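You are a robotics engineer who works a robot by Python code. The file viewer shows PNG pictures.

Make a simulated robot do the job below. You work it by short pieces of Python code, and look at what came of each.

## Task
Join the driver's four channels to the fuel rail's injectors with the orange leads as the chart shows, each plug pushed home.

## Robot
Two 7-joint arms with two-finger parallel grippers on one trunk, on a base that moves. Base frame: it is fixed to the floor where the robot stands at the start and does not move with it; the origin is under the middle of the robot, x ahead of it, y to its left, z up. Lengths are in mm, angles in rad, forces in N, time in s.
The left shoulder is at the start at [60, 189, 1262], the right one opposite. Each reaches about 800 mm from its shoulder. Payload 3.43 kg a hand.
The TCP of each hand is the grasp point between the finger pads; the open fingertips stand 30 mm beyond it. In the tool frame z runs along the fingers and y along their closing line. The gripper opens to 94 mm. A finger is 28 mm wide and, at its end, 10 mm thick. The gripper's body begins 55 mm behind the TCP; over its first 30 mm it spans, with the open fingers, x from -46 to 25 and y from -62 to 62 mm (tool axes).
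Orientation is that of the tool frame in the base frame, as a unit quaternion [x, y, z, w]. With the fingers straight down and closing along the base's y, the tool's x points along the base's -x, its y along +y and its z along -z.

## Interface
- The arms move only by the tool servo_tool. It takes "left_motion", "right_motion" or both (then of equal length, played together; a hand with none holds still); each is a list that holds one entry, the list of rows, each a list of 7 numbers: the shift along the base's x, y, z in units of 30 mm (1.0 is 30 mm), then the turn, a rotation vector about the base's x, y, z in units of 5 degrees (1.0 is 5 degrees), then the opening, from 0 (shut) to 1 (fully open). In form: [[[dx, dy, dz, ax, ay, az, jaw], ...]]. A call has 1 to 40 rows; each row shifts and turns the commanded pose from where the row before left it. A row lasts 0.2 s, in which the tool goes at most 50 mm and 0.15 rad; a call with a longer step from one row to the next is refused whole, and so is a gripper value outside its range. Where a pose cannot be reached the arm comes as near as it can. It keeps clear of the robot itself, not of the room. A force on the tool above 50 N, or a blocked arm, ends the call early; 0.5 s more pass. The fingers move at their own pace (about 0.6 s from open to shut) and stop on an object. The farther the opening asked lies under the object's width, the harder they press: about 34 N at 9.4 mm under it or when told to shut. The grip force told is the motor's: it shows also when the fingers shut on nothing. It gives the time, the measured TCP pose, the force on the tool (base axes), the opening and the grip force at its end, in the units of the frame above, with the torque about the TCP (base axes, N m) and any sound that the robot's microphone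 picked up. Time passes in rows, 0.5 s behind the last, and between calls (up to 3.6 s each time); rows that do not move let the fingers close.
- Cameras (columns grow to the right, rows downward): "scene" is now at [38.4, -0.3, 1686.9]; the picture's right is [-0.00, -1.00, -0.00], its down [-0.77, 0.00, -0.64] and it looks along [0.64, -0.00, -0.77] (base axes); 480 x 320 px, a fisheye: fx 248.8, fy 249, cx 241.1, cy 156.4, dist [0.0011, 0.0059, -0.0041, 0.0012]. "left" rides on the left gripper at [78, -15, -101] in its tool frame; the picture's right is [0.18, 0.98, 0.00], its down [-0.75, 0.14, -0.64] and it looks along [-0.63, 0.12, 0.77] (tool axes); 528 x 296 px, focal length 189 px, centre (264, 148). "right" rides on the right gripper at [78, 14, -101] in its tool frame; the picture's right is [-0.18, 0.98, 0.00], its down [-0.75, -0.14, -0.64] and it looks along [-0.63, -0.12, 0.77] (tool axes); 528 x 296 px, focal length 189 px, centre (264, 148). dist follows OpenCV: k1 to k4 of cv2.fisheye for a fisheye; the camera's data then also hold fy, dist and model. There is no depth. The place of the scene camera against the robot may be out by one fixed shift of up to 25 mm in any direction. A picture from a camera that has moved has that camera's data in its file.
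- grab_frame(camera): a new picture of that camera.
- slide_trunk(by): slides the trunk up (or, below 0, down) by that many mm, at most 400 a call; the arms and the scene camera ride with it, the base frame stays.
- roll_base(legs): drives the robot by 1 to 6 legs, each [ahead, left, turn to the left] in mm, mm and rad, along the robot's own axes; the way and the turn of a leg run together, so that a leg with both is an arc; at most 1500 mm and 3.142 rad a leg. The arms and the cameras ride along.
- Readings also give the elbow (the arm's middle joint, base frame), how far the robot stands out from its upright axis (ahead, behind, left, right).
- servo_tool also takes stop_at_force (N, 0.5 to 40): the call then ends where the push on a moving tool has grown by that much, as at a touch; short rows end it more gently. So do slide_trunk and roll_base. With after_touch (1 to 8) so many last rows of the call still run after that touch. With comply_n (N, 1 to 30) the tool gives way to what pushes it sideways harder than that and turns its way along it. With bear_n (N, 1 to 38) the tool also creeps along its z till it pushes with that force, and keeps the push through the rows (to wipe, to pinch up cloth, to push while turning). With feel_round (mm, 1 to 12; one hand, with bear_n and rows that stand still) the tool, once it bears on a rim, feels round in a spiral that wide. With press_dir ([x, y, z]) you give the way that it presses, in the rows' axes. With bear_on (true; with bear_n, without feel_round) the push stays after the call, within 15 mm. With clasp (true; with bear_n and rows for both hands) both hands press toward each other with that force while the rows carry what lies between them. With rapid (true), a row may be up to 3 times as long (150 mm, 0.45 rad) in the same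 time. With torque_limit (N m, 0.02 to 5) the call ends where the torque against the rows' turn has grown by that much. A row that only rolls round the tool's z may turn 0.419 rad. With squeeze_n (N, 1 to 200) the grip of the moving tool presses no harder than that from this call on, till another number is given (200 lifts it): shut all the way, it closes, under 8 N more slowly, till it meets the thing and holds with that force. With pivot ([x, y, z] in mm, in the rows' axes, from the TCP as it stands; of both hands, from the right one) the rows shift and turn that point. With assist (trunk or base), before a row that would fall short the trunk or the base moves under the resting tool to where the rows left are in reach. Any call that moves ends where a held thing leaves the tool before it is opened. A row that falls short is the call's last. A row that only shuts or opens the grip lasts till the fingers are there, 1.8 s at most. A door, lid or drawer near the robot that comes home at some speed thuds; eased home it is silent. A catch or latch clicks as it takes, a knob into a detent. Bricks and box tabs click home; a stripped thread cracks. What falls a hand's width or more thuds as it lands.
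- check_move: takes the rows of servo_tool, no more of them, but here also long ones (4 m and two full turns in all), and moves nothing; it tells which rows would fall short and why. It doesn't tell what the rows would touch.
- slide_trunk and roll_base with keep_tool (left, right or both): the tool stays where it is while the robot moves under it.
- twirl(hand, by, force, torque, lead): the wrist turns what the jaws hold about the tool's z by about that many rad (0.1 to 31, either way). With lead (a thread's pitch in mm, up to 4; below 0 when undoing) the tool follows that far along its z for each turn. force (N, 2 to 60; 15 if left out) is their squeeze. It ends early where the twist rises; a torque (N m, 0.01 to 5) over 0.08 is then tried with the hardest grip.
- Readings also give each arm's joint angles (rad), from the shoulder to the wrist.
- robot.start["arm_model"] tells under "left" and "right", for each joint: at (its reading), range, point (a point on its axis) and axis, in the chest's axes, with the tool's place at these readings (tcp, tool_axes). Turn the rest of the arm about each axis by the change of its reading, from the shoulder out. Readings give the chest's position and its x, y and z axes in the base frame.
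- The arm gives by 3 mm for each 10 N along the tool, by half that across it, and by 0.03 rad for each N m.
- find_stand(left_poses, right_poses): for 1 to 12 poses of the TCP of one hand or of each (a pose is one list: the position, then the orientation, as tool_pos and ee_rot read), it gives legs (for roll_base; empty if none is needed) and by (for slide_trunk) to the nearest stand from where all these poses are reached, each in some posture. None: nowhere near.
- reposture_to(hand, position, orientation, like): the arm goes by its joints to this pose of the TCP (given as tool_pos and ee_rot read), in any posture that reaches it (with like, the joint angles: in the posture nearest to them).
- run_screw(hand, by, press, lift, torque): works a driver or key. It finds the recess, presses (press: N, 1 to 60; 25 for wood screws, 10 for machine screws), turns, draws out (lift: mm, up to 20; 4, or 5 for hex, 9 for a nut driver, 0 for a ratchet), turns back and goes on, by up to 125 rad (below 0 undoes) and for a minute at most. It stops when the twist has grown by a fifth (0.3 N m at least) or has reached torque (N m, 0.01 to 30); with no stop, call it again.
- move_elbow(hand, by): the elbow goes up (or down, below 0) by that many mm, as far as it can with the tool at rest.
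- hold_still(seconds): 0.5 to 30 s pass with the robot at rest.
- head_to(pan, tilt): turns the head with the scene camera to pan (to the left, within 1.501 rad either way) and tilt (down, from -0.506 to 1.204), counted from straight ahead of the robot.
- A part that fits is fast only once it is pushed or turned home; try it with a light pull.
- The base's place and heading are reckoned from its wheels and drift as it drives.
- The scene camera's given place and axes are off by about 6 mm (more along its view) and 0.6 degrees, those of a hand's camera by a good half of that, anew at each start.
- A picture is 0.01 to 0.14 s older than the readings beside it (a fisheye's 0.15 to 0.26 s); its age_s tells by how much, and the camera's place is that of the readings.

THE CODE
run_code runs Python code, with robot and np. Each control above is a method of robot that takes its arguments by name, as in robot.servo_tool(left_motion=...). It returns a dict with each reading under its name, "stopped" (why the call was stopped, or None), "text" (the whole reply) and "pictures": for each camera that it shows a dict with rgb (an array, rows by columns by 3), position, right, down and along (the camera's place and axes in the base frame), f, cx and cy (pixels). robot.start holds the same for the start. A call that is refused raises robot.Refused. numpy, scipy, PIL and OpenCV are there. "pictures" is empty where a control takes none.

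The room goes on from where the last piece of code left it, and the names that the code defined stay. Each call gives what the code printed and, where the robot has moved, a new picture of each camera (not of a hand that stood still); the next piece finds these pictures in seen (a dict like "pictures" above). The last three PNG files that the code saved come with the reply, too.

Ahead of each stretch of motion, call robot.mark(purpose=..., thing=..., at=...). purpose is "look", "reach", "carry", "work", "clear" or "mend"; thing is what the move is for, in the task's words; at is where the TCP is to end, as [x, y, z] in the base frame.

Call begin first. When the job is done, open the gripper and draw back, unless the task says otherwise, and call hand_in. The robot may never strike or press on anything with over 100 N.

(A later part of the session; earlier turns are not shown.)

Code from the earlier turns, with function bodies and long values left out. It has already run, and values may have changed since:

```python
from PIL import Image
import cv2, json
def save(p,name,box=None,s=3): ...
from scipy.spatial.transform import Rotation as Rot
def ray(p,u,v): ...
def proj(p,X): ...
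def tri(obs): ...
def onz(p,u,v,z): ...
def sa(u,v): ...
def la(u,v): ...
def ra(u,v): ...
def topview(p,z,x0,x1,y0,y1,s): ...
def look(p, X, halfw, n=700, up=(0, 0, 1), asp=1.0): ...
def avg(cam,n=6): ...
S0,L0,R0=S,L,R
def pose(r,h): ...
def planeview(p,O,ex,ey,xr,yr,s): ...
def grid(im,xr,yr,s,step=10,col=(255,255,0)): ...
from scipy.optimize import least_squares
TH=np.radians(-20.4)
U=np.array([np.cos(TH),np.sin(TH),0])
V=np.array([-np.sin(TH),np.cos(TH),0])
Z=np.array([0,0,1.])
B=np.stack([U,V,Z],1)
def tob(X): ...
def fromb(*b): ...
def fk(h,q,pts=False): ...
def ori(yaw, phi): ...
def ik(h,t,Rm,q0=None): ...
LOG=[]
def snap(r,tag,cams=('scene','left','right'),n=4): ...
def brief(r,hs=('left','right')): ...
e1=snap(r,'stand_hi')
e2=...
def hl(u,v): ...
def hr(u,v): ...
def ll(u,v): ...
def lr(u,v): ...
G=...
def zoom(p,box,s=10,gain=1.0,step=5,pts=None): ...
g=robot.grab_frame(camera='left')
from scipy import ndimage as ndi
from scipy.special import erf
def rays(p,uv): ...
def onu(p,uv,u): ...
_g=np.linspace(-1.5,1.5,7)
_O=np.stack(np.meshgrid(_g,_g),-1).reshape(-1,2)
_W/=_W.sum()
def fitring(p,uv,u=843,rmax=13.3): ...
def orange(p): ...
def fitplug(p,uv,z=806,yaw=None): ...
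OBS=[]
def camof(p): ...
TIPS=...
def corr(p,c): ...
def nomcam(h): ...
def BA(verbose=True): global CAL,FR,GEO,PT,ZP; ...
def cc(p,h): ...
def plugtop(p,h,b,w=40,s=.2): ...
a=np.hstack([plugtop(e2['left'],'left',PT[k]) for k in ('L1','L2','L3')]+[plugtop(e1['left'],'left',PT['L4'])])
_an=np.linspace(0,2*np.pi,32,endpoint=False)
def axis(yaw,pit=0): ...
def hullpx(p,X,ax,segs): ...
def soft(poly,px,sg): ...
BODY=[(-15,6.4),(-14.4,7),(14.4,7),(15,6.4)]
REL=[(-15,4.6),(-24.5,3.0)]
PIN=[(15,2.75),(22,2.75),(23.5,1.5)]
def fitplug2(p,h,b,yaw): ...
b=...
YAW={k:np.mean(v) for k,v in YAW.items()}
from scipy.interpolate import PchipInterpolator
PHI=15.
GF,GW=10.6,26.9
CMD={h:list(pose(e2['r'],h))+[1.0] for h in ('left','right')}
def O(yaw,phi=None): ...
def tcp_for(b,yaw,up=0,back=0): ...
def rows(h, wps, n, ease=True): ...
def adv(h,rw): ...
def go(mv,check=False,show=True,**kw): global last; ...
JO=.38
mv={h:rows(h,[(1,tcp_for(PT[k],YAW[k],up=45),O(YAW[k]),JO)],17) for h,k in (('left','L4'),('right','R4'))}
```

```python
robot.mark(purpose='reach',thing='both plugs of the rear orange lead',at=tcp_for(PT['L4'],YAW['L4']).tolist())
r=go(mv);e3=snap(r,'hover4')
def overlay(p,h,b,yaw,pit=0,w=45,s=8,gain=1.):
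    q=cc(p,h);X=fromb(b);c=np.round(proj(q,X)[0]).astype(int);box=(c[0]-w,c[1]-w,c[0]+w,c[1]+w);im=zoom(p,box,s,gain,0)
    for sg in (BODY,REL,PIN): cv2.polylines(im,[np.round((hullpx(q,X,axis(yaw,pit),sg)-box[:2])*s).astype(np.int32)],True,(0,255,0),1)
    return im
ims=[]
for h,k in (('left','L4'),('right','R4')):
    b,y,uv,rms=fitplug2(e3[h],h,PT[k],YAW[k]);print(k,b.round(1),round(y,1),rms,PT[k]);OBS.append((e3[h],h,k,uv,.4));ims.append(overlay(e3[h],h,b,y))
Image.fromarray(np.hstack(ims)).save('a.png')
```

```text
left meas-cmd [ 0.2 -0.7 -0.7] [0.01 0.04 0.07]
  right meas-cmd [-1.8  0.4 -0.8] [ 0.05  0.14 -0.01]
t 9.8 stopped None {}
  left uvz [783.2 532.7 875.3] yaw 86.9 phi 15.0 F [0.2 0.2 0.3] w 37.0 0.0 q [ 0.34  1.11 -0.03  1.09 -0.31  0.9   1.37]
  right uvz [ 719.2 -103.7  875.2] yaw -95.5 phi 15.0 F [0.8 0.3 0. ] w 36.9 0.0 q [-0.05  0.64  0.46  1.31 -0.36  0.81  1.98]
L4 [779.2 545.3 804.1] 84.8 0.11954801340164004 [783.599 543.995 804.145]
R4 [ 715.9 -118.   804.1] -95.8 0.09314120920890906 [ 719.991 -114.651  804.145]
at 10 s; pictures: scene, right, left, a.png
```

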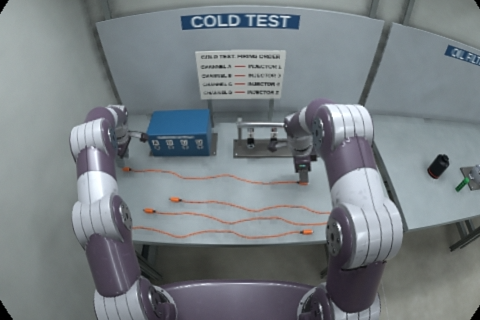

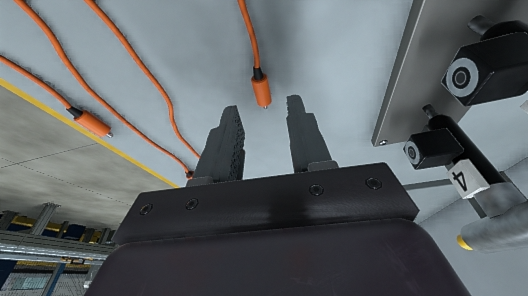

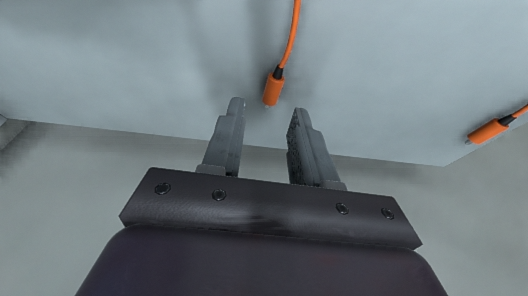

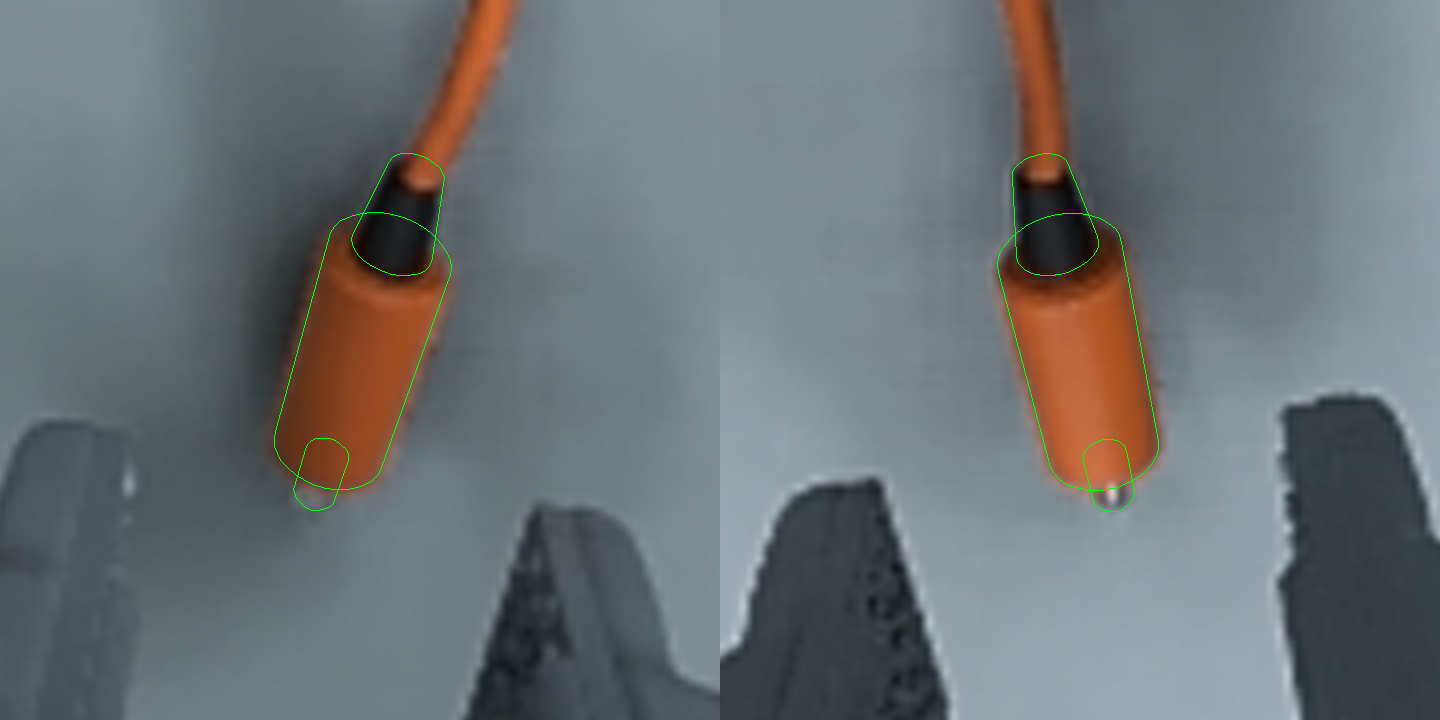

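```python
def addplug(e,h,k,sg=.5):
    b,y,uv,rms=fitplug2(e[h],h,PT[k],YAW[k]);print(k,b.round(1),round(y,1),round(rms,2),PT[k]);OBS.append((e[h],h,k,uv,sg));return b,y
def addring(e,h,k,uv=None,sg=.5,**kw):
    q=cc(e[h],h);pr=proj(q,fromb(PT[k]))[0]
    uv,g=fitring(q,pr if uv is None else uv,PT[k][0],**kw);print(k,h,uv.round(1),pr.round(1),round(g,2),onu(q,uv,PT[k][0]).round(1))
    if g>.7: OBS.append((e[h],h,k,uv,sg))
    return uv
addplug(e3,'left','L1',1.);addplug(e3,'right','R2',.7)
u3=addring(e3,'right','I3',(461,77),.7);u4=addring(e3,'right','I4',(411,153))
BA()
Image.fromarray(zoom(e3['right'],(390,40,528,190),7,1.3,10,[u3,u4])).save('a.png')
Image.fromarray(grid(planeview(cc(e3['right'],'right'),fromb(PT['I3'][0],0,0),-V,-Z,(80,210),(-880,-835),.1),(80,210),(-880,-835),.1)).save('b.png')
```

```text
L1 [534.1 562.7 804.1] 89.1 0.08 [540.268 562.004 804.145]
R2 [ 562.1 -234.3  804.1] -123.9 0.37 [ 560.974 -251.719  804.145]
I3 right [460.3  77.5] [470.4  72.1] 0.79 [ 846.1 -109.7  853.8]
I4 right [411.3 152.3] [417.3 149.5] 0.66 [ 846.3 -199.1  853.7]
rms 1.0564260678653217 bad [('right', 'R2', array([3.8, 8.2]))]
{'left': array([-1.531,  0.086, -1.305,  0.001, -0.003, -0.001,  0.003]), 'right': array([-0.553,  0.759, -1.395, -0.003,  0.002,  0.001,  0.006])}
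plug z 807.4 +-1.2
drv [840.124 329.892 862.038  54.097  -0.002] [1.306 1.032 1.718 0.362 0.007]
rail [841.864 -60.169 860.443  84.366  -0.002] [1.56  1.027 1.6   0.837 0.01 ]
tip [ 0.451 13.408 30.095  0.671]
{'A': [840.0, 411.0, 862.0], 'B': [840.1, 356.9, 862.0], 'C': [840.2, 302.8, 862.0], 'D': [840.2, 248.7, 862.0], 'I1': [841.6, 66.4, 860.4], 'I2': [841.8, -18.0, 860.4], 'I3': [842.0, -102.4, 860.4], 'I4': [842.1, -186.7, 860.4], 'L1': [538.0, 559.6, 807.4], 'L2': [605.7, 407.9, 807.4], 'L3': [652.1, 322.8, 807.4], 'L4': [779.9, 541.8, 807.4], 'R1': [531.0, -100.3, 807.4], 'R2': [558.4, -249.2, 807.4], 'R3': [593.6, -333.2, 807.4], 'R4': [717.1, -114.6, 807.4]}
at 10 s; pictures: a.png, b.png
```

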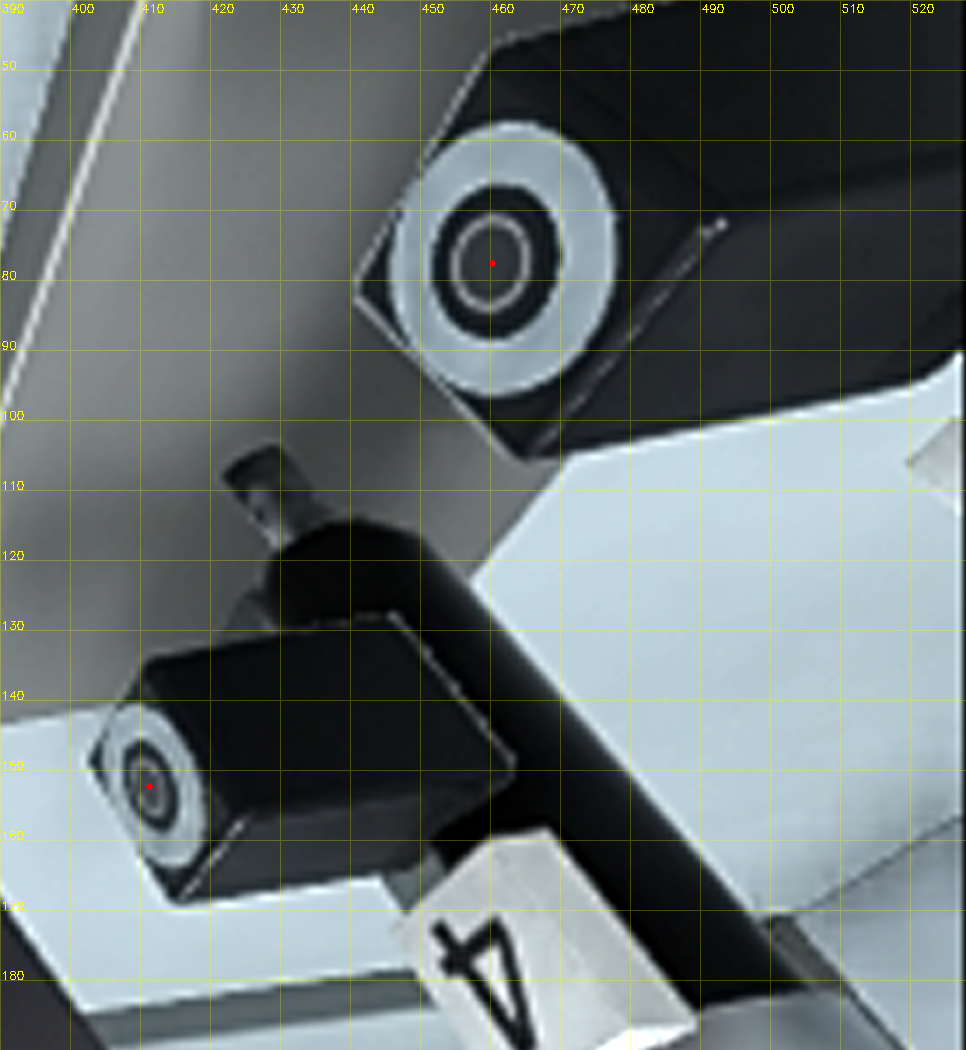

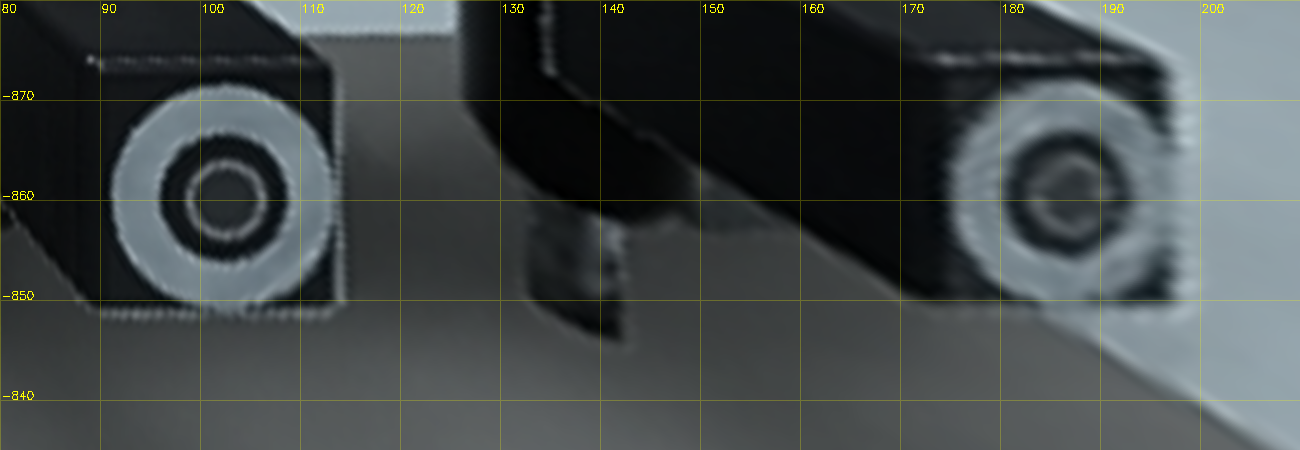

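```python
OBS[:]=[o for o in OBS if not(o[0] is e3['right'] and o[2]=='R2')]
OBS.append((e3['right'],'right','I4',u4,.5));addplug(e3,'right','R1',1.)
BA()
GR={}
for h,k in (('left','L4'),('right','R4')):
    b,y,uv,rms=fitplug2(e3[h],h,PT[k],YAW[k]);GR[h]=(b,y);print(k,b.round(1),round(y,1),tob(tcp_for(b,y)),tob(CMD[h][0]))
    n=nomcam(h);print('  tcp from cam',tob(e3[h]['position']-CMD[h][1]@n['position']))
print([n.round(3) for f,n in FR])
```

```text
R1 [ 533.3 -101.5  807.4] -90.8 0.27 [ 530.96  -100.272  807.381]
rms 0.2320262156806109 bad []
{'left': array([-1.466,  0.082, -1.364,  0.001, -0.004, -0.   ,  0.004]), 'right': array([-0.253,  1.071, -1.241, -0.002,  0.   ,  0.001,  0.003])}
plug z 806.8 +-1.2
drv [840.16  329.949 861.601  54.1    -0.002] [1.299 1.028 1.705 0.362 0.007]
rail [842.274 -60.543 859.862  84.683   0.002] [1.394 0.944 1.498 0.822 0.006]
tip [ 0.504 13.41  30.076  0.713]
{'A': [840.0, 411.1, 861.6], 'B': [840.1, 357.0, 861.6], 'C': [840.2, 302.9, 861.6], 'D': [840.3, 248.8, 861.6], 'I1': [842.5, 66.5, 859.9], 'I2': [842.4, -18.2, 859.9], 'I3': [842.2, -102.9, 859.9], 'I4': [842.0, -187.6, 859.9], 'L1': [537.8, 560.0, 806.8], 'L2': [605.5, 408.1, 806.8], 'L3': [652.0, 322.9, 806.8], 'L4': [780.0, 542.0, 806.8], 'R1': [530.8, -100.9, 806.8], 'R2': [558.6, -251.2, 806.8], 'R3': [593.7, -335.4, 806.8], 'R4': [716.8, -114.7, 806.8]}
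L4 [779.9 542.1 806.8] 84.7 [778.928 531.531 833.737] [783.022 533.41  876.045]
  tcp from cam [784.029 532.482 876.119]
R4 [ 716.7 -114.8  806.8] -95.8 [ 717.806 -104.217  833.737] [ 721.007 -104.099  876.045]
  tcp from cam [ 719.519 -103.54   874.819]
[array([-0.278,  0.149,  0.446, -0.001, -0.001, -0.   ]), array([ 0.014, -0.273, -0.474,  0.   ,  0.001,  0.   ]), array([ 0.378, -0.098,  0.276,  0.   ,  0.002,  0.001]), array([-0.353, -0.108, -0.394,  0.001, -0.002, -0.002]), array([-0.186, -0.121,  0.042,  0.   , -0.001,  0.   ]), array([ 0.116,  0.003, -0.393,  0.   ,  0.   , -0.   ])]
at 10 s; pictures: none, as the robot has not moved
```

```python
mv={h:rows(h,[(1,tcp_for(b,y,up=.6),O(y),JO)],7) for h,(b,y) in GR.items()}
r=go(mv,stop_at_force=5)
def still(j,n=1): return [[0,0,0,0,0,0,j]]*n
if not r['stopped']:
    e4=snap(r,'down4')
    for h,k in (('left','L4'),('right','R4')): addplug(e4,h,k,.4)
    r=go({h:still(0) for h in GR});e5=snap(r,'grip4')
    Image.fromarray(np.vstack([np.hstack([overlay(e[h],h,*GR[h],gain=1.4) for h in GR]) for e in (e4,e5)])).save('a.png')
```

```text
left meas-cmd [ 0.8 -1.2  0.9] [-0.05 -0.2   0.19]
  right meas-cmd [-1.2  1.9 -0. ] [0.05 0.14 0.25]
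t 12.1 stopped None {}
  left uvz [779.7 530.4 835.2] yaw 85.0 phi 15.0 F [0.4 0.4 0.1] w 37.0 0.0 q [ 0.34  1.15  0.01  1.1  -0.33  0.8   1.38]
  right uvz [ 716.6 -102.3  834.3] yaw -95.5 phi 15.0 F [-0.2 -1.  -0.4] w 36.9 0.0 q [-0.06  0.71  0.49  1.28 -0.39  0.73  2.02]
L4 [779.2 543.6 806.8] 83.7 0.14 [779.96  541.982 806.837]
R4 [ 716.4 -115.1  806.8] -95.4 0.1 [ 716.761 -114.661  806.837]
  left meas-cmd [ 1.  -1.1  0.4] [ 0.33 -0.06  0.22]
  right meas-cmd [-1.2  1.4 -0. ] [0.12 0.23 0.24]
t 12.6 stopped None {}
  left uvz [779.9 530.4 834.7] yaw 84.9 phi 15.3 F [-1.7  0.   0. ] w 13.7 34.5 q [ 0.33  1.15  0.01  1.1  -0.34  0.8   1.39]
  right uvz [ 716.6 -102.8  834.3] yaw -95.5 phi 14.9 F [-0.1 -0.7 -0.2] w 13.4 34.0 q [-0.06  0.71  0.49  1.28 -0.39  0.73  2.02]
at 13 s; pictures: scene, right, left, a.png
```

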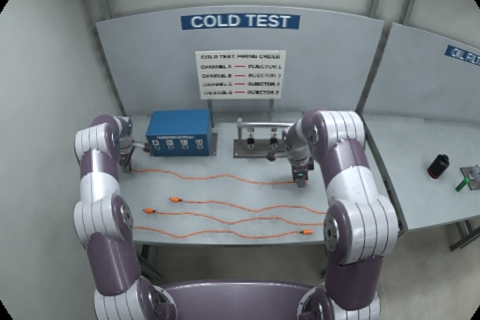

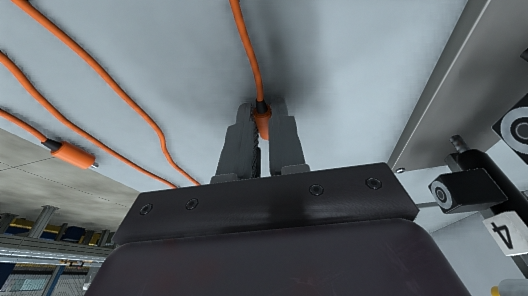

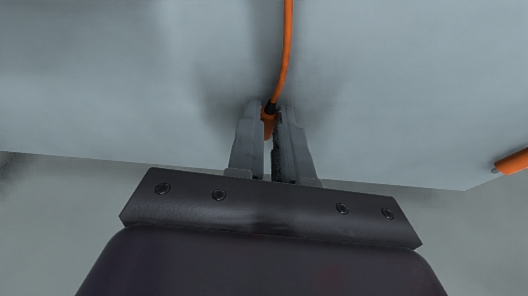

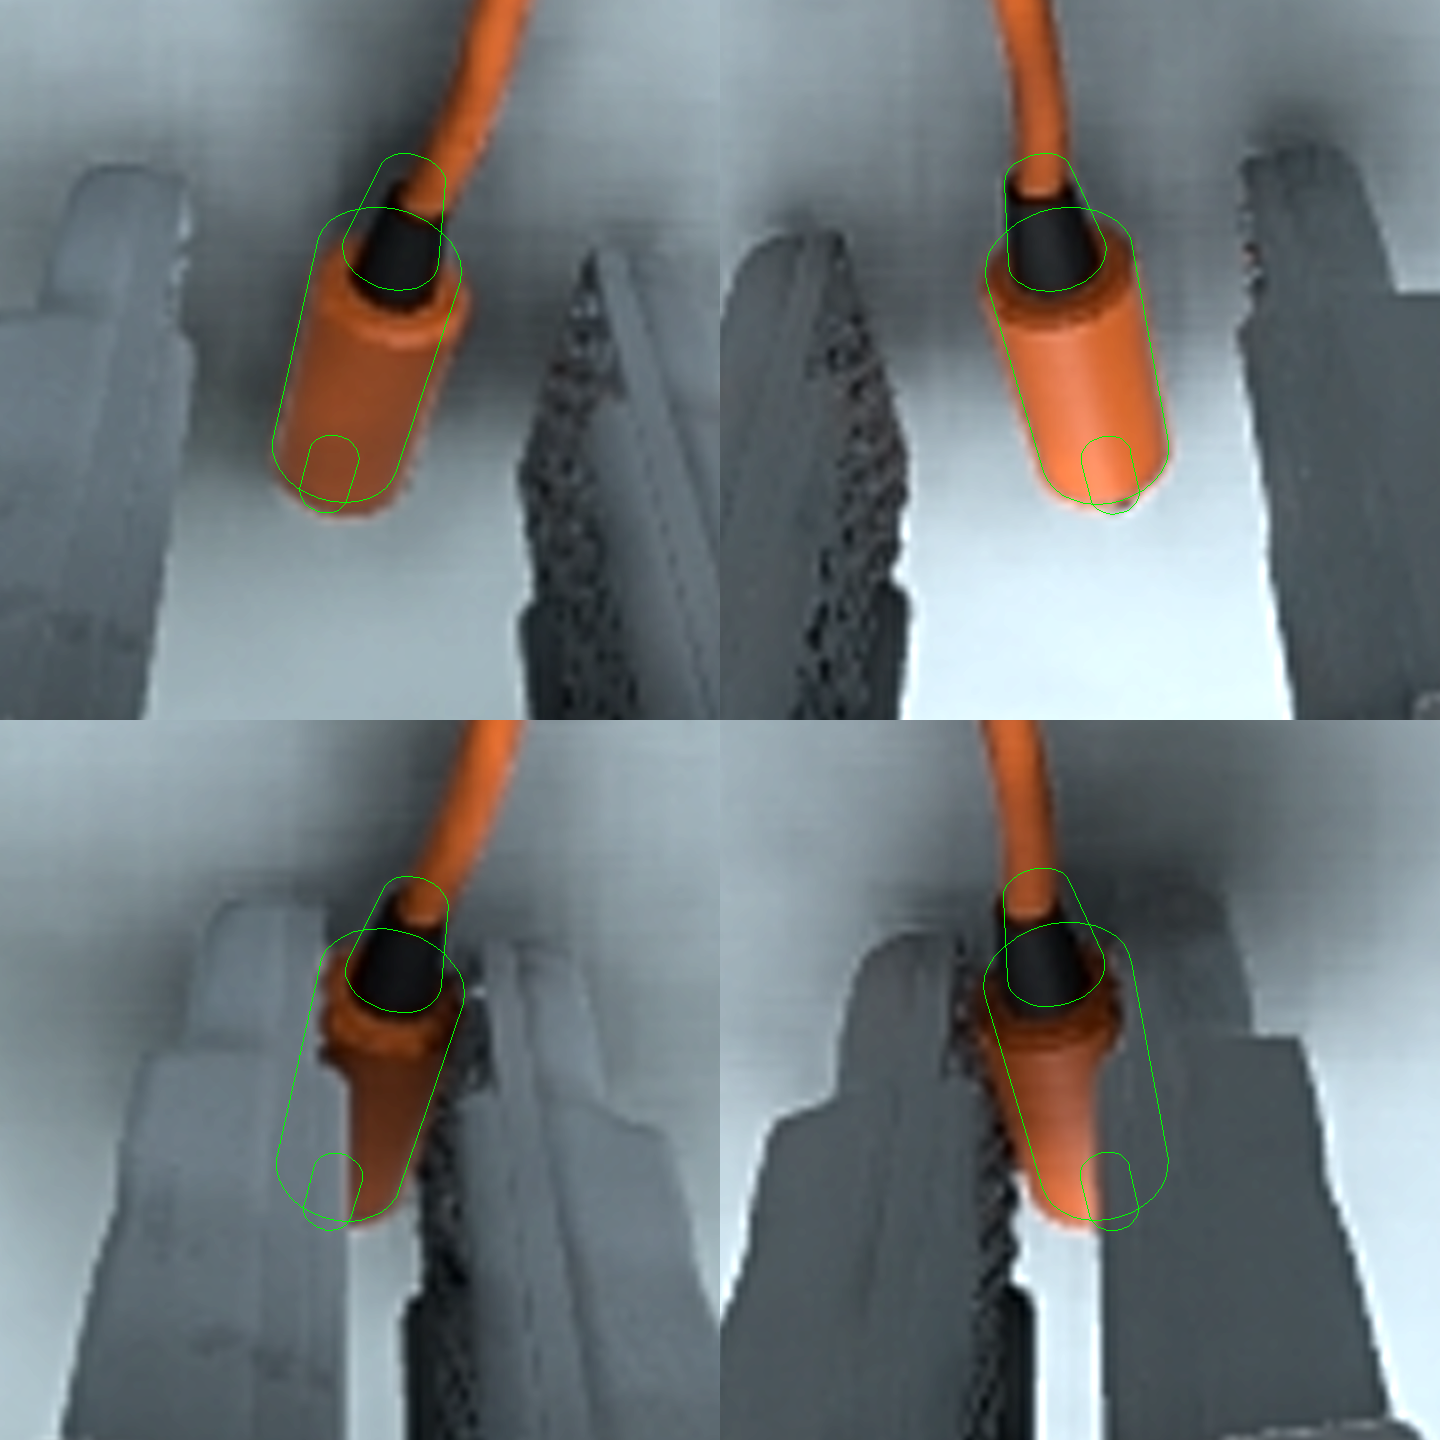

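```python
addring(e4,'right','I4',sg=.6);addplug(e4,'right','R1',1.2);BA(False);print(ZP,GEO)
def carry(tg,n=14,back=33):
    mv={}
    for h,k in tg.items():
        t0=tob(CMD[h][0]);f=-CMD[h][1][:,0];y0=np.degrees(np.arctan2(f[1],f[0])-TH)
        t1=tob(tcp_for(PT[k]-[15,0,0],0,up=.6,back=back))
        m1=t0+(t1-t0)*[.1,.12,0];m1[2]=t0[2]+32
        m2=t0+(t1-t0)*[.6,.72,0];m2[0]=min(m2[0],t1[0]-22);m2[2]=t1[2]+12;m1[0]=min(m1[0],t1[0]-8)
        mv[h]=rows(h,[(.2,fromb(m1),O(y0*.88),0),(.68,fromb(m2),O(y0*.3),0),(1,fromb(t1),O(0),0)],n)
    return mv
TG=dict(left='C',right='I4');mv=carry(TG,18);go(mv,check=True)
robot.mark(purpose='carry',thing='orange lead to channel C and injector 4',at=tcp_for(PT['C']-[15,0,0],0,back=33).tolist())
r=go(mv);e6=snap(r,'preC4')
save(e6['left'],'a.png',None,2.5);save(e6['right'],'b.png',None,2.5)
```

```text
I4 right [439.5 194.1] [440.1 193.1] 0.48 [ 842.  -189.   860.3]
R1 [ 532.1 -100.8  806.8] -91.1 0.11 [ 530.849 -100.936  806.837]
807.1542128871899 [839.79  330.078 862.017  54.095  -0.002 842.179 -60.413 860.132  84.716   0.002   0.552  13.436  30.075   0.804]
every row is in reach
Traceback (most recent call last):
  File "code17", line 14, in <module>
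    r=go(mv);e6=snap(r,'preC4')
  File "code12", line 55, in go
    r=robot.servo_tool(**a,**kw);last=r
Refused: row 8 steps farther than a row can; nothing moved
at 13 s; pictures: scene
```

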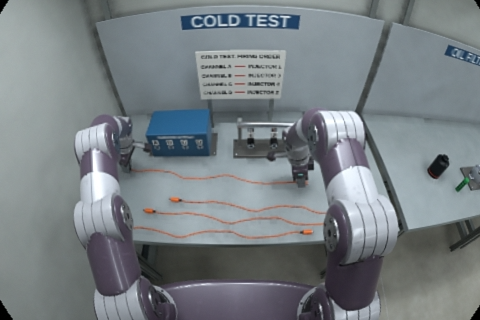

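```python
def fits(mv): return all(np.linalg.norm(np.array(rw)[:,:3],axis=1).max()*30<45 and np.radians(np.linalg.norm(np.array(rw)[:,3:6],axis=1).max()*5)<.145 for rw in mv.values())
def auto(fn,n=8):
    while not fits(fn(n)): n+=1
    print('rows',n);return fn(n)
mv=auto(lambda n:carry(TG,n))
r=go(mv);e6=snap(r,'preC4')
save(e6['left'],'a.png',None,2.5);save(e6['right'],'b.png',None,2.5)
```

```text
rows 23
  left meas-cmd [ 1.1 -0.3 -0. ] [-0.22 -0.1   0.15]
  right meas-cmd [-1.2  0.3 -1. ] [ 0.15  0.07 -0.27]
t 18.3 stopped None {}
  left uvz [782.4 302.7 889.5] yaw 0.2 phi 15.1 F [ 0.2 -0.6  0.4] w 13.7 34.1 q [ 0.    0.78  0.12  1.53  0.01  0.46 -0.  ]
  right uvz [ 782.2 -187.2  886.6] yaw -0.3 phi 14.9 F [ 0.6  1.1 -0.2] w 13.3 34.5 q [ 0.24  0.71  0.34  1.29  0.12  0.54 -0.33]
at 18 s; pictures: scene, right, left, a.png, b.png
```

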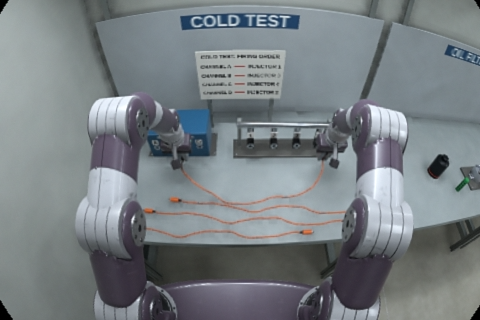

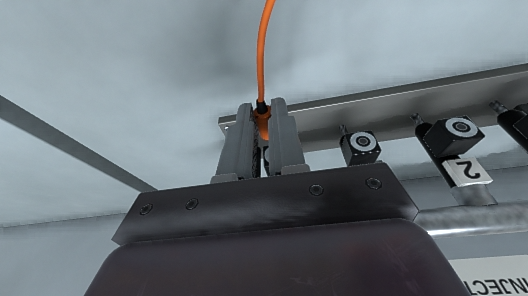

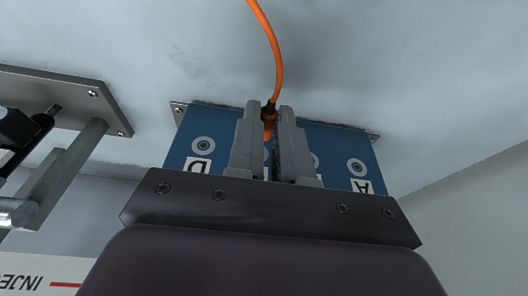

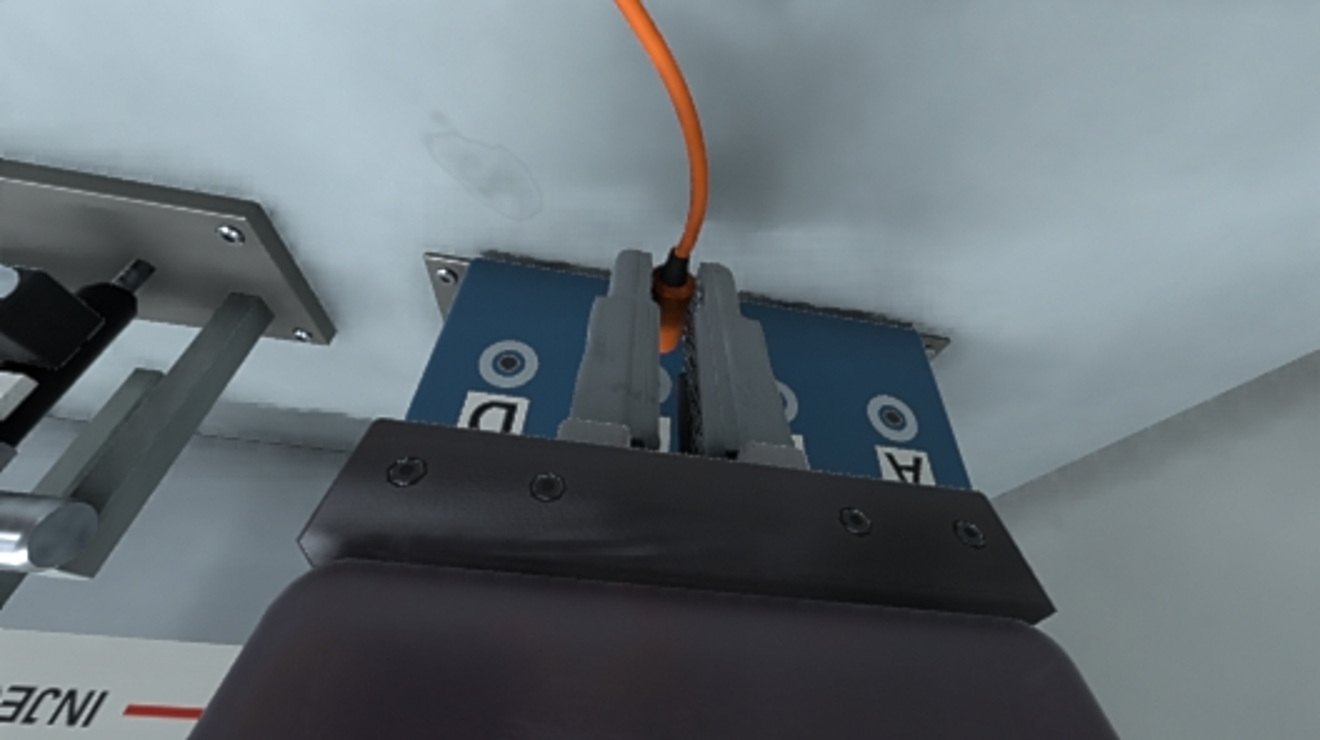

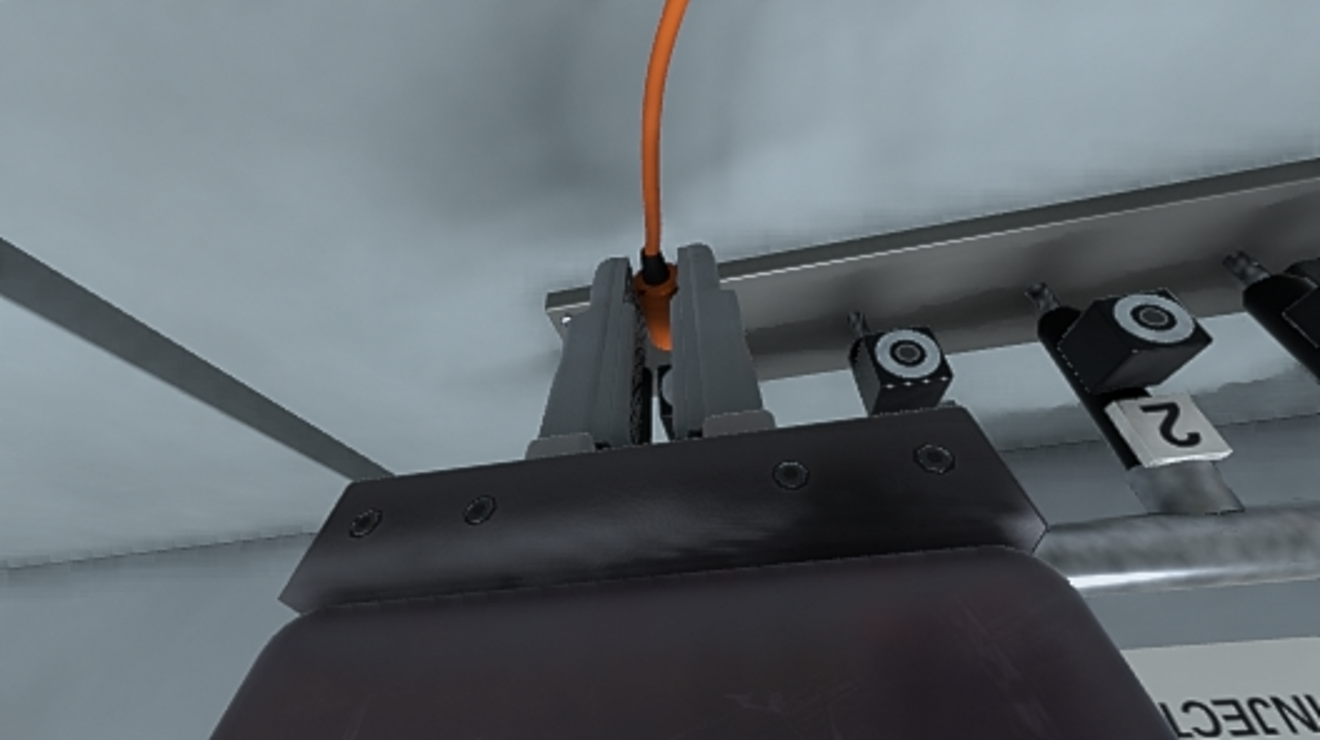

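```python
def fitring(p,uv,u=841,rmax=12.5):
    img=np.asarray(p['rgb'],float).mean(2);c=onu(p,np.array(uv,float),u)[1:]
    for it in range(3):
        uv=proj(p,fromb(u,*c))[0];u0,v0=np.round(uv).astype(int)
        px=np.stack(np.meshgrid(np.arange(max(0,u0-45),min(528,u0+46)),np.arange(max(0,v0-45),min(296,v0+46))),-1).reshape(-1,2)
        px=px[np.linalg.norm(onu(p,px,u)[:,1:]-c,axis=1)<rmax]
        Q=onu(p,px[:,None,:]+_O[None],u)[...,1:];y=img[px[:,1],px[:,0]]
        def f(c):
            rr=np.linalg.norm(Q-c,axis=2);A=np.stack([(.5-.5*erf((rr-a)/.35))@_W for a in (4,6.5,11.1)]+[np.ones(len(y))],1)
            k=np.linalg.lstsq(A,y,rcond=None)[0];return A@k-y
        s=least_squares(f,c,diff_step=1e-5,x_scale=1.);c=s.x
    return proj(p,fromb(u,*c))[0],float(1-np.var(s.fun)/np.var(y))
for h,k in (('left','A'),('left','D'),('right','I3'),('right','I2')): addring(e6,h,k,sg=.25)
BA()
for h,k in (('left','L4'),('right','R4')):
    b,y,uv,rms=fitplug2(e4[h],h,PT[k],YAW[k]);q=cc(e4[h],h);A=np.stack([q['right'],q['down'],q['along']],1)
    pc=A.T@(fromb(b)-q['position']);n=corr(nomcam(h),CAL[h]);An=np.stack([n['right'],n['down'],n['along']],1);pt=n['position']+An@pc
    print(h,'plug in tool (before closing)',pt,'f,l,w',tob(O(0)@pt))
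def handpic(e,h):
    n=corr(nomcam(h),CAL[h]);Rm=O(0)
    q=dict(n);q.update({k:Rm@n[k] for k in ('position','right','down','along')});q['rgb']=e[h]['rgb'];return q
def ovh(e,h,b,yaw=0,pit=0,s=11,gain=1.5):
    q=handpic(e,h);box=(242,88,290,150);im=zoom(e[h],box,s,gain,0)
    for sg in (BODY,REL,[(-14.5,7),(-14.4,7)]): cv2.polylines(im,[np.round((hullpx(q,fromb(b),axis(yaw,pit),sg)-box[:2])*s).astype(np.int32)],True,(0,255,0),1)
    return im
Image.fromarray(np.vstack([np.hstack([ovh(e,h,[11.3,0,-27.3]) for e in (e4,e5,e6)]) for h in ('left','right')])).save('a.png')
```

```text
A left [356.5 166.6] [356.9 166.8] 0.92 [839.6 410.8 861.8]
D left [203.  144.9] [202.8 144.8] 0.9 [840.  249.1 862.1]
I3 right [362.5 140.8] [360.1 142. ] 0.84 [ 842.1 -100.2  859.1]
I2 right [460.8 126.5] [457.  128.2] 0.84 [842.2 -14.3 859. ]
rms 0.28549985207689144 bad []
{'left': array([-1.511,  0.029, -1.346,  0.001, -0.003, -0.   ,  0.003]), 'right': array([-0.274,  1.078, -1.245, -0.002, -0.   ,  0.001,  0.003])}
plug z 807.0 +-1.0
drv [840.073 330.137 861.545  54.021  -0.003] [0.98  0.666 1.217 0.32  0.005]
rail [840.61  -59.688 860.801  84.364  -0.001] [0.766 0.581 1.055 0.472 0.004]
tip [ 0.553 13.412 30.068  0.711]
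{'A': [839.8, 411.2, 861.5], 'B': [840.0, 357.1, 861.5], 'C': [840.2, 303.1, 861.5], 'D': [840.4, 249.1, 861.5], 'I1': [840.5, 66.9, 860.8], 'I2': [840.6, -17.5, 860.8], 'I3': [840.6, -101.9, 860.8], 'I4': [840.7, -186.2, 860.8], 'L1': [537.6, 560.1, 807.0], 'L2': [605.2, 408.2, 807.0], 'L3': [651.7, 323.0, 807.0], 'L4': [779.6, 542.2, 807.0], 'R1': [530.8, -100.8, 807.0], 'R2': [558.5, -250.8, 807.0], 'R3': [593.6, -334.9, 807.0], 'R4': [716.3, -114.5, 807.0]}
left plug in tool (before closing) [-4.033  1.097 30.052] f,l,w [ 11.674   1.097 -27.984]
right plug in tool (before closing) [-4.279  0.837 28.351] f,l,w [ 11.471   0.837 -26.277]
at 18 s; pictures: a.png
```

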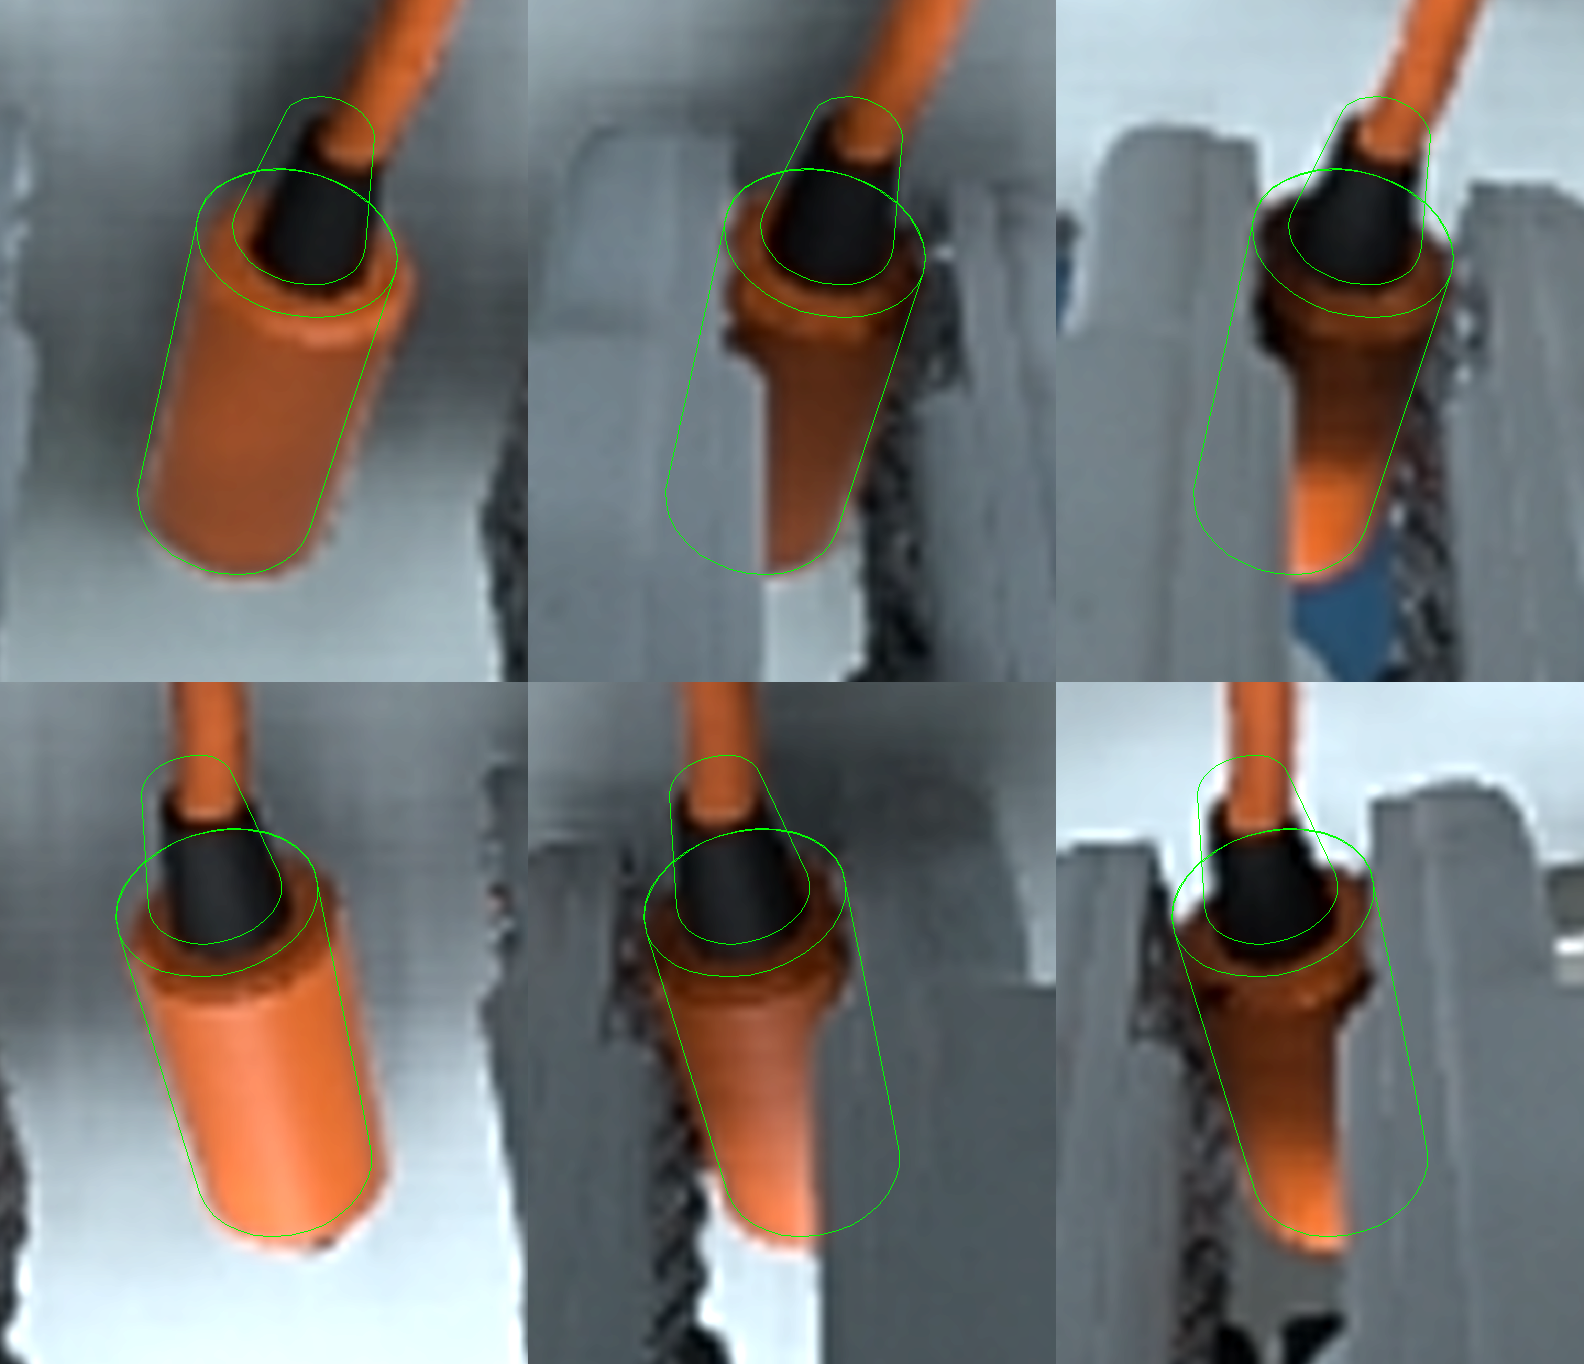

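```python
def rel(e,h,b):
    # point b (bench) relative to TCP, in bench axes, through the camera
    q=cc(e[h],h);A=np.stack([q['right'],q['down'],q['along']],1);n=corr(nomcam(h),CAL[h]);An=np.stack([n['right'],n['down'],n['along']],1)
    return tob(CMD[h][1]@(n['position']+An@A.T@(fromb(b)-q['position'])))
INH=dict(left=np.array([11.5,.15,-27.8]),right=np.array([12.1,0,-26.9]))
for h,k in TG.items():
    print(h,'cam',rel(e6,h,PT[k])-INH[h],'tcp',PT[k]-tob(pose(e6['r'],h)[0])-INH[h],'cmd',PT[k]-tob(CMD[h][0])-INH[h])
print([n.round(3) for f,n in FR[-4:]])
```

```text
left cam [46.042  0.194 -0.453] tcp [46.308  0.284 -0.155] cmd [47.41  -0.055 -0.172]
right cam [46.67   1.873  1.382] tcp [46.422  0.952  1.101] cmd [45.252  1.253  0.068]
[array([-0.226, -0.513, -0.06 ,  0.001, -0.   , -0.   ]), array([-0.076, -0.089, -0.219,  0.   , -0.001, -0.   ]), array([ 0.076, -0.078, -0.148,  0.   ,  0.   ,  0.   ]), array([-0.171,  0.449,  0.256, -0.001, -0.001,  0.   ])]
at 18 s; pictures: none, as the robot has not moved
```

```python
def lin(steps,j=0): return [list(fromb(np.array(s,float))/30)+[0,0,0,j] for s in steps]
def pushrows(d,over=2.):
    a=d[0]-11;w=np.array([.6,1,1,1,1,1,1,.7]);w/=w.sum();wl=np.array([1,1,1,1,0,0,0,0])/4
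    n=int(round((11+over)/1.2))
    return lin([[a*x,d[1]*y,d[2]*y] for x,y in zip(w,wl)]+[[(11+over)/n,0,0]]*n)
robot.mark(purpose='work',thing='plug into channel C',at=(CMD['left'][0]+fromb(46.2,.2,-.3)).tolist())
print('expected seat u',tob(pose(r,'left')[0])[0]+46.3)
r=go({'left':pushrows([46.2,.2,-.3])},stop_at_force=10);print(r['text'][:900]);e7=snap(r,'inC',('left',))
Image.fromarray(np.hstack([ovh(e,'left',[11.3,0,-27.3]) for e in (e6,e7)])).save('a.png')
```

```text
expected seat u 828.6578402652585
  left meas-cmd [-16.8  -0.2   0.2] [-0.06  0.16  0.29]
t 20.5 stopped stopped in row 9 (left hand): the force on the tool changed by as much as was asked; the commanded pose now lies on the row's line, as far along as the tool got {}
  left uvz [812.6 303.1 889.4] yaw 0.3 phi 14.8 F [ 3.8  0.4 -2.3] w 13.8 34.0 q [0.   0.87 0.07 1.38 0.   0.55 0.  ]
t: 20.5
left_tool_pos: [867.3, 0.8, 889.4]
left_ee_rot: [0.173, 0.976, -0.023, 0.127]
left_contact_force: [3.7, -0.9, -2.3]
left_wrist_torque: [0.01, -0.06, 0.07]
left_grip_width: 13.8
left_finger_force: 34.0
left_joint angles: [0.003, 0.873, 0.072, 1.382, 0.002, 0.553, 0.003]
left_elbow: [605.3, 96.1, 1250.0]
right_tool_pos: [669.0, -448.3, 886.5]
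right_ee_rot: [0.178, 0.975, -0.023, 0.128]
right_contact_force: [-0.9, 0.3, 0.1]
right_wrist_torque: [-0.02, 0.01, -0.03]
right_grip_width: 13.3
right_finger_force: 33.8
right_joint angles: [0.236, 0.714, 0.342, 1.29, 0.122, 0.543, -0.332]
right_elbow: [435.9, -304.7, 1249.1]
left joints allow a turn about the tool's z of: [2.967, -2.967]
trunk travel left (down, up): [-655.0, 335.0]
robot x, y, heading: [233.5, 35.1, -0.359]
stands out: [636.0, 253.0, 258.0, 348.0]
chest position: [234.3, 35.5, 1083.0]
chest axes: [[0.9356, -0.3531, -0.0031]
at 21 s; pictures: scene, left, a.png
```

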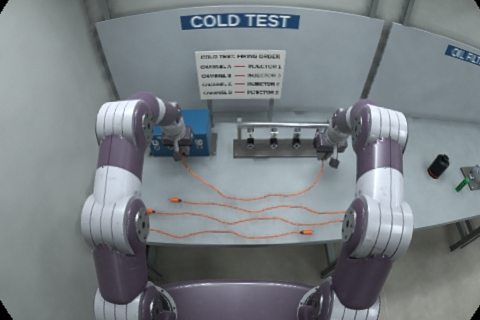

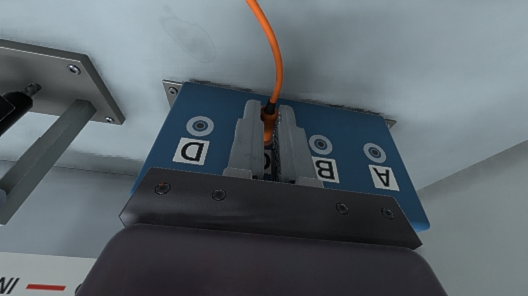

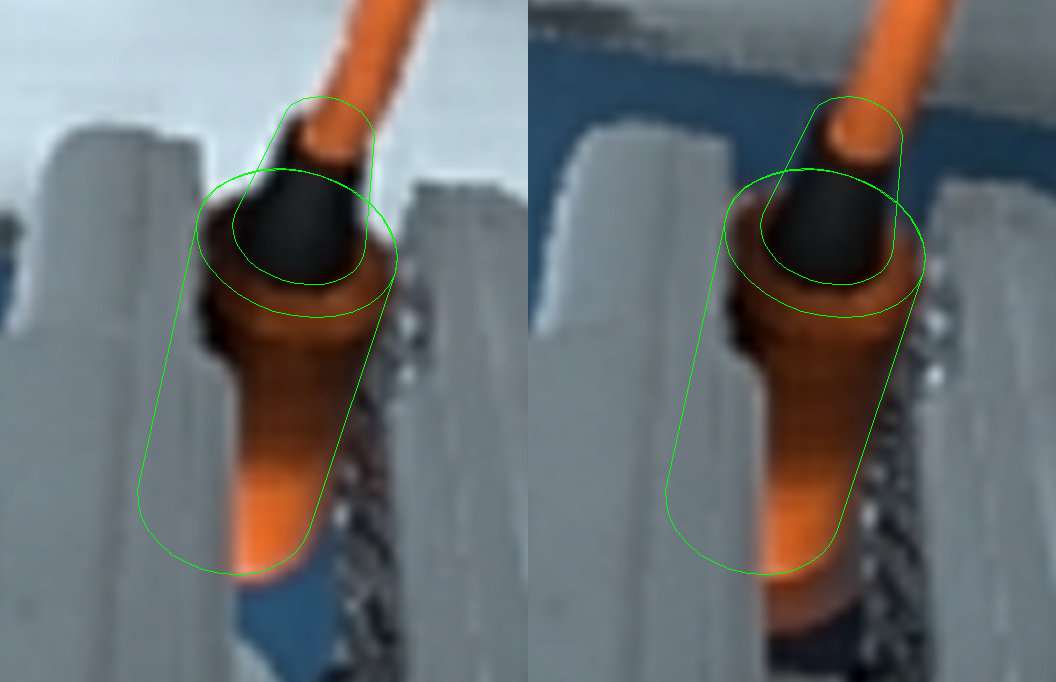

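```python
print(r['text'][900:])
for k in 'ABD': addring(e7,'left',k,sg=.25)
BA(False);print(GEO);print('gap',rel(e7,'left',PT['C'])-INH['left']-[15,0,0])
r=go({'left':lin([[.7,0,0]]*3)+still(0,3)});print(r['text'][-250:])
```

```text
, [0.3531, 0.9356, 0.0001], [0.0029, -0.0012, 1.0]]
head pan, tilt: [0.0, 0.874]
stopped in row 9 (left hand): the force on the tool changed by as much as was asked; the commanded pose now lies on the row's line, as far along as the tool got
A left [374.3 152.1] [374.8 152.9] 0.91 [839.8 411.  860.7]
B left [320.3 143.9] [320.6 144.6] 0.88 [840.  357.  860.7]
D left [199.8 125.3] [199.8 126.3] 0.89 [840.4 248.8 860.5]
[840.089 330.133 861.195  54.034  -0.003 840.571 -59.713 860.687  84.346  -0.001   0.573  13.407  30.069   0.699]
gap [1.217 0.162 0.088]
  left meas-cmd [-2.3  0.  -0.3] [-0.04 -0.35 -0.12]
t 21.9 stopped None {}
  left uvz [812.4 303.1 889.1] yaw 0.2 phi 15.2 F [ 1.  -1.8  0.3] w 13.7 34.2 q [ 0.    0.87  0.08  1.39  0.01  0.54 -0.  ]
.0, 335.0]
robot x, y, heading: [233.2, 35.1, -0.359]
stands out: [635.0, 253.0, 258.0, 348.0]
chest position: [233.7, 34.1, 1082.1]
chest axes: [[0.9356, -0.353, -0.0026], [0.353, 0.9356, 0.0006], [0.0022, -0.0015, 1.0]]
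head pan, tilt: [0.0, 0.874]
at 22 s; pictures: scene
```

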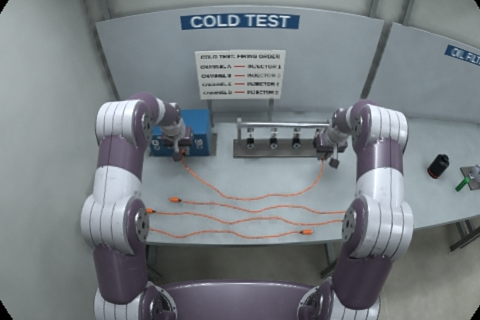

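```python
def tail(r): print('   |',r['text'].split('head pan, tilt')[-1].split('\n',1)[-1])
r=go({'left':lin([[.8,0,0]]*7)+still(0,3)},stop_at_force=16);tail(r)
e8=snap(r,'inC2',('left',))
def gap(e,h,k,nb):
    # socket k relative to plug's front face, from neighbouring rings, assuming the plug is on the socket's axis
    q=handpic(e,h);out=[]
    for n in nb:
        b=INH[h]+[15,0,0]+PT[n]-PT[k];uv,g=fitring(q,proj(q,fromb(b))[0],b[0]);X=tob(onz(q,*uv,b[2]));out.append((n,(X-b)[:2].round(2).tolist(),round(g,2)))
    return out
print(gap(e7,'left','C','ABD'));print(gap(e8,'left','C','ABD'))
Image.fromarray(np.hstack([ovh(e,'left',[11.3,0,-27.3]) for e in (e6,e7,e8)])).save('a.png')
```

```text
left meas-cmd [-7.3 -0.5 -1. ] [-0.06  0.35  0.01]
t 24.1 stopped None {'heard': 'snap'}
  left uvz [813.  302.6 888.4] yaw 0.3 phi 14.5 F [-8.1 -0.   0.4] w 13.7 34.1 q [0.   0.89 0.07 1.36 0.   0.57 0.01]
   | heard: snap
[('A', [1.96, 0.41], 0.91), ('B', [1.77, 0.26], 0.88), ('D', [1.19, 0.06], 0.9)]
[('A', [0.86, 0.85], 0.91), ('B', [0.57, 0.49], 0.87), ('D', [-0.12, -0.11], 0.89)]
at 24 s; pictures: scene, a.png
```

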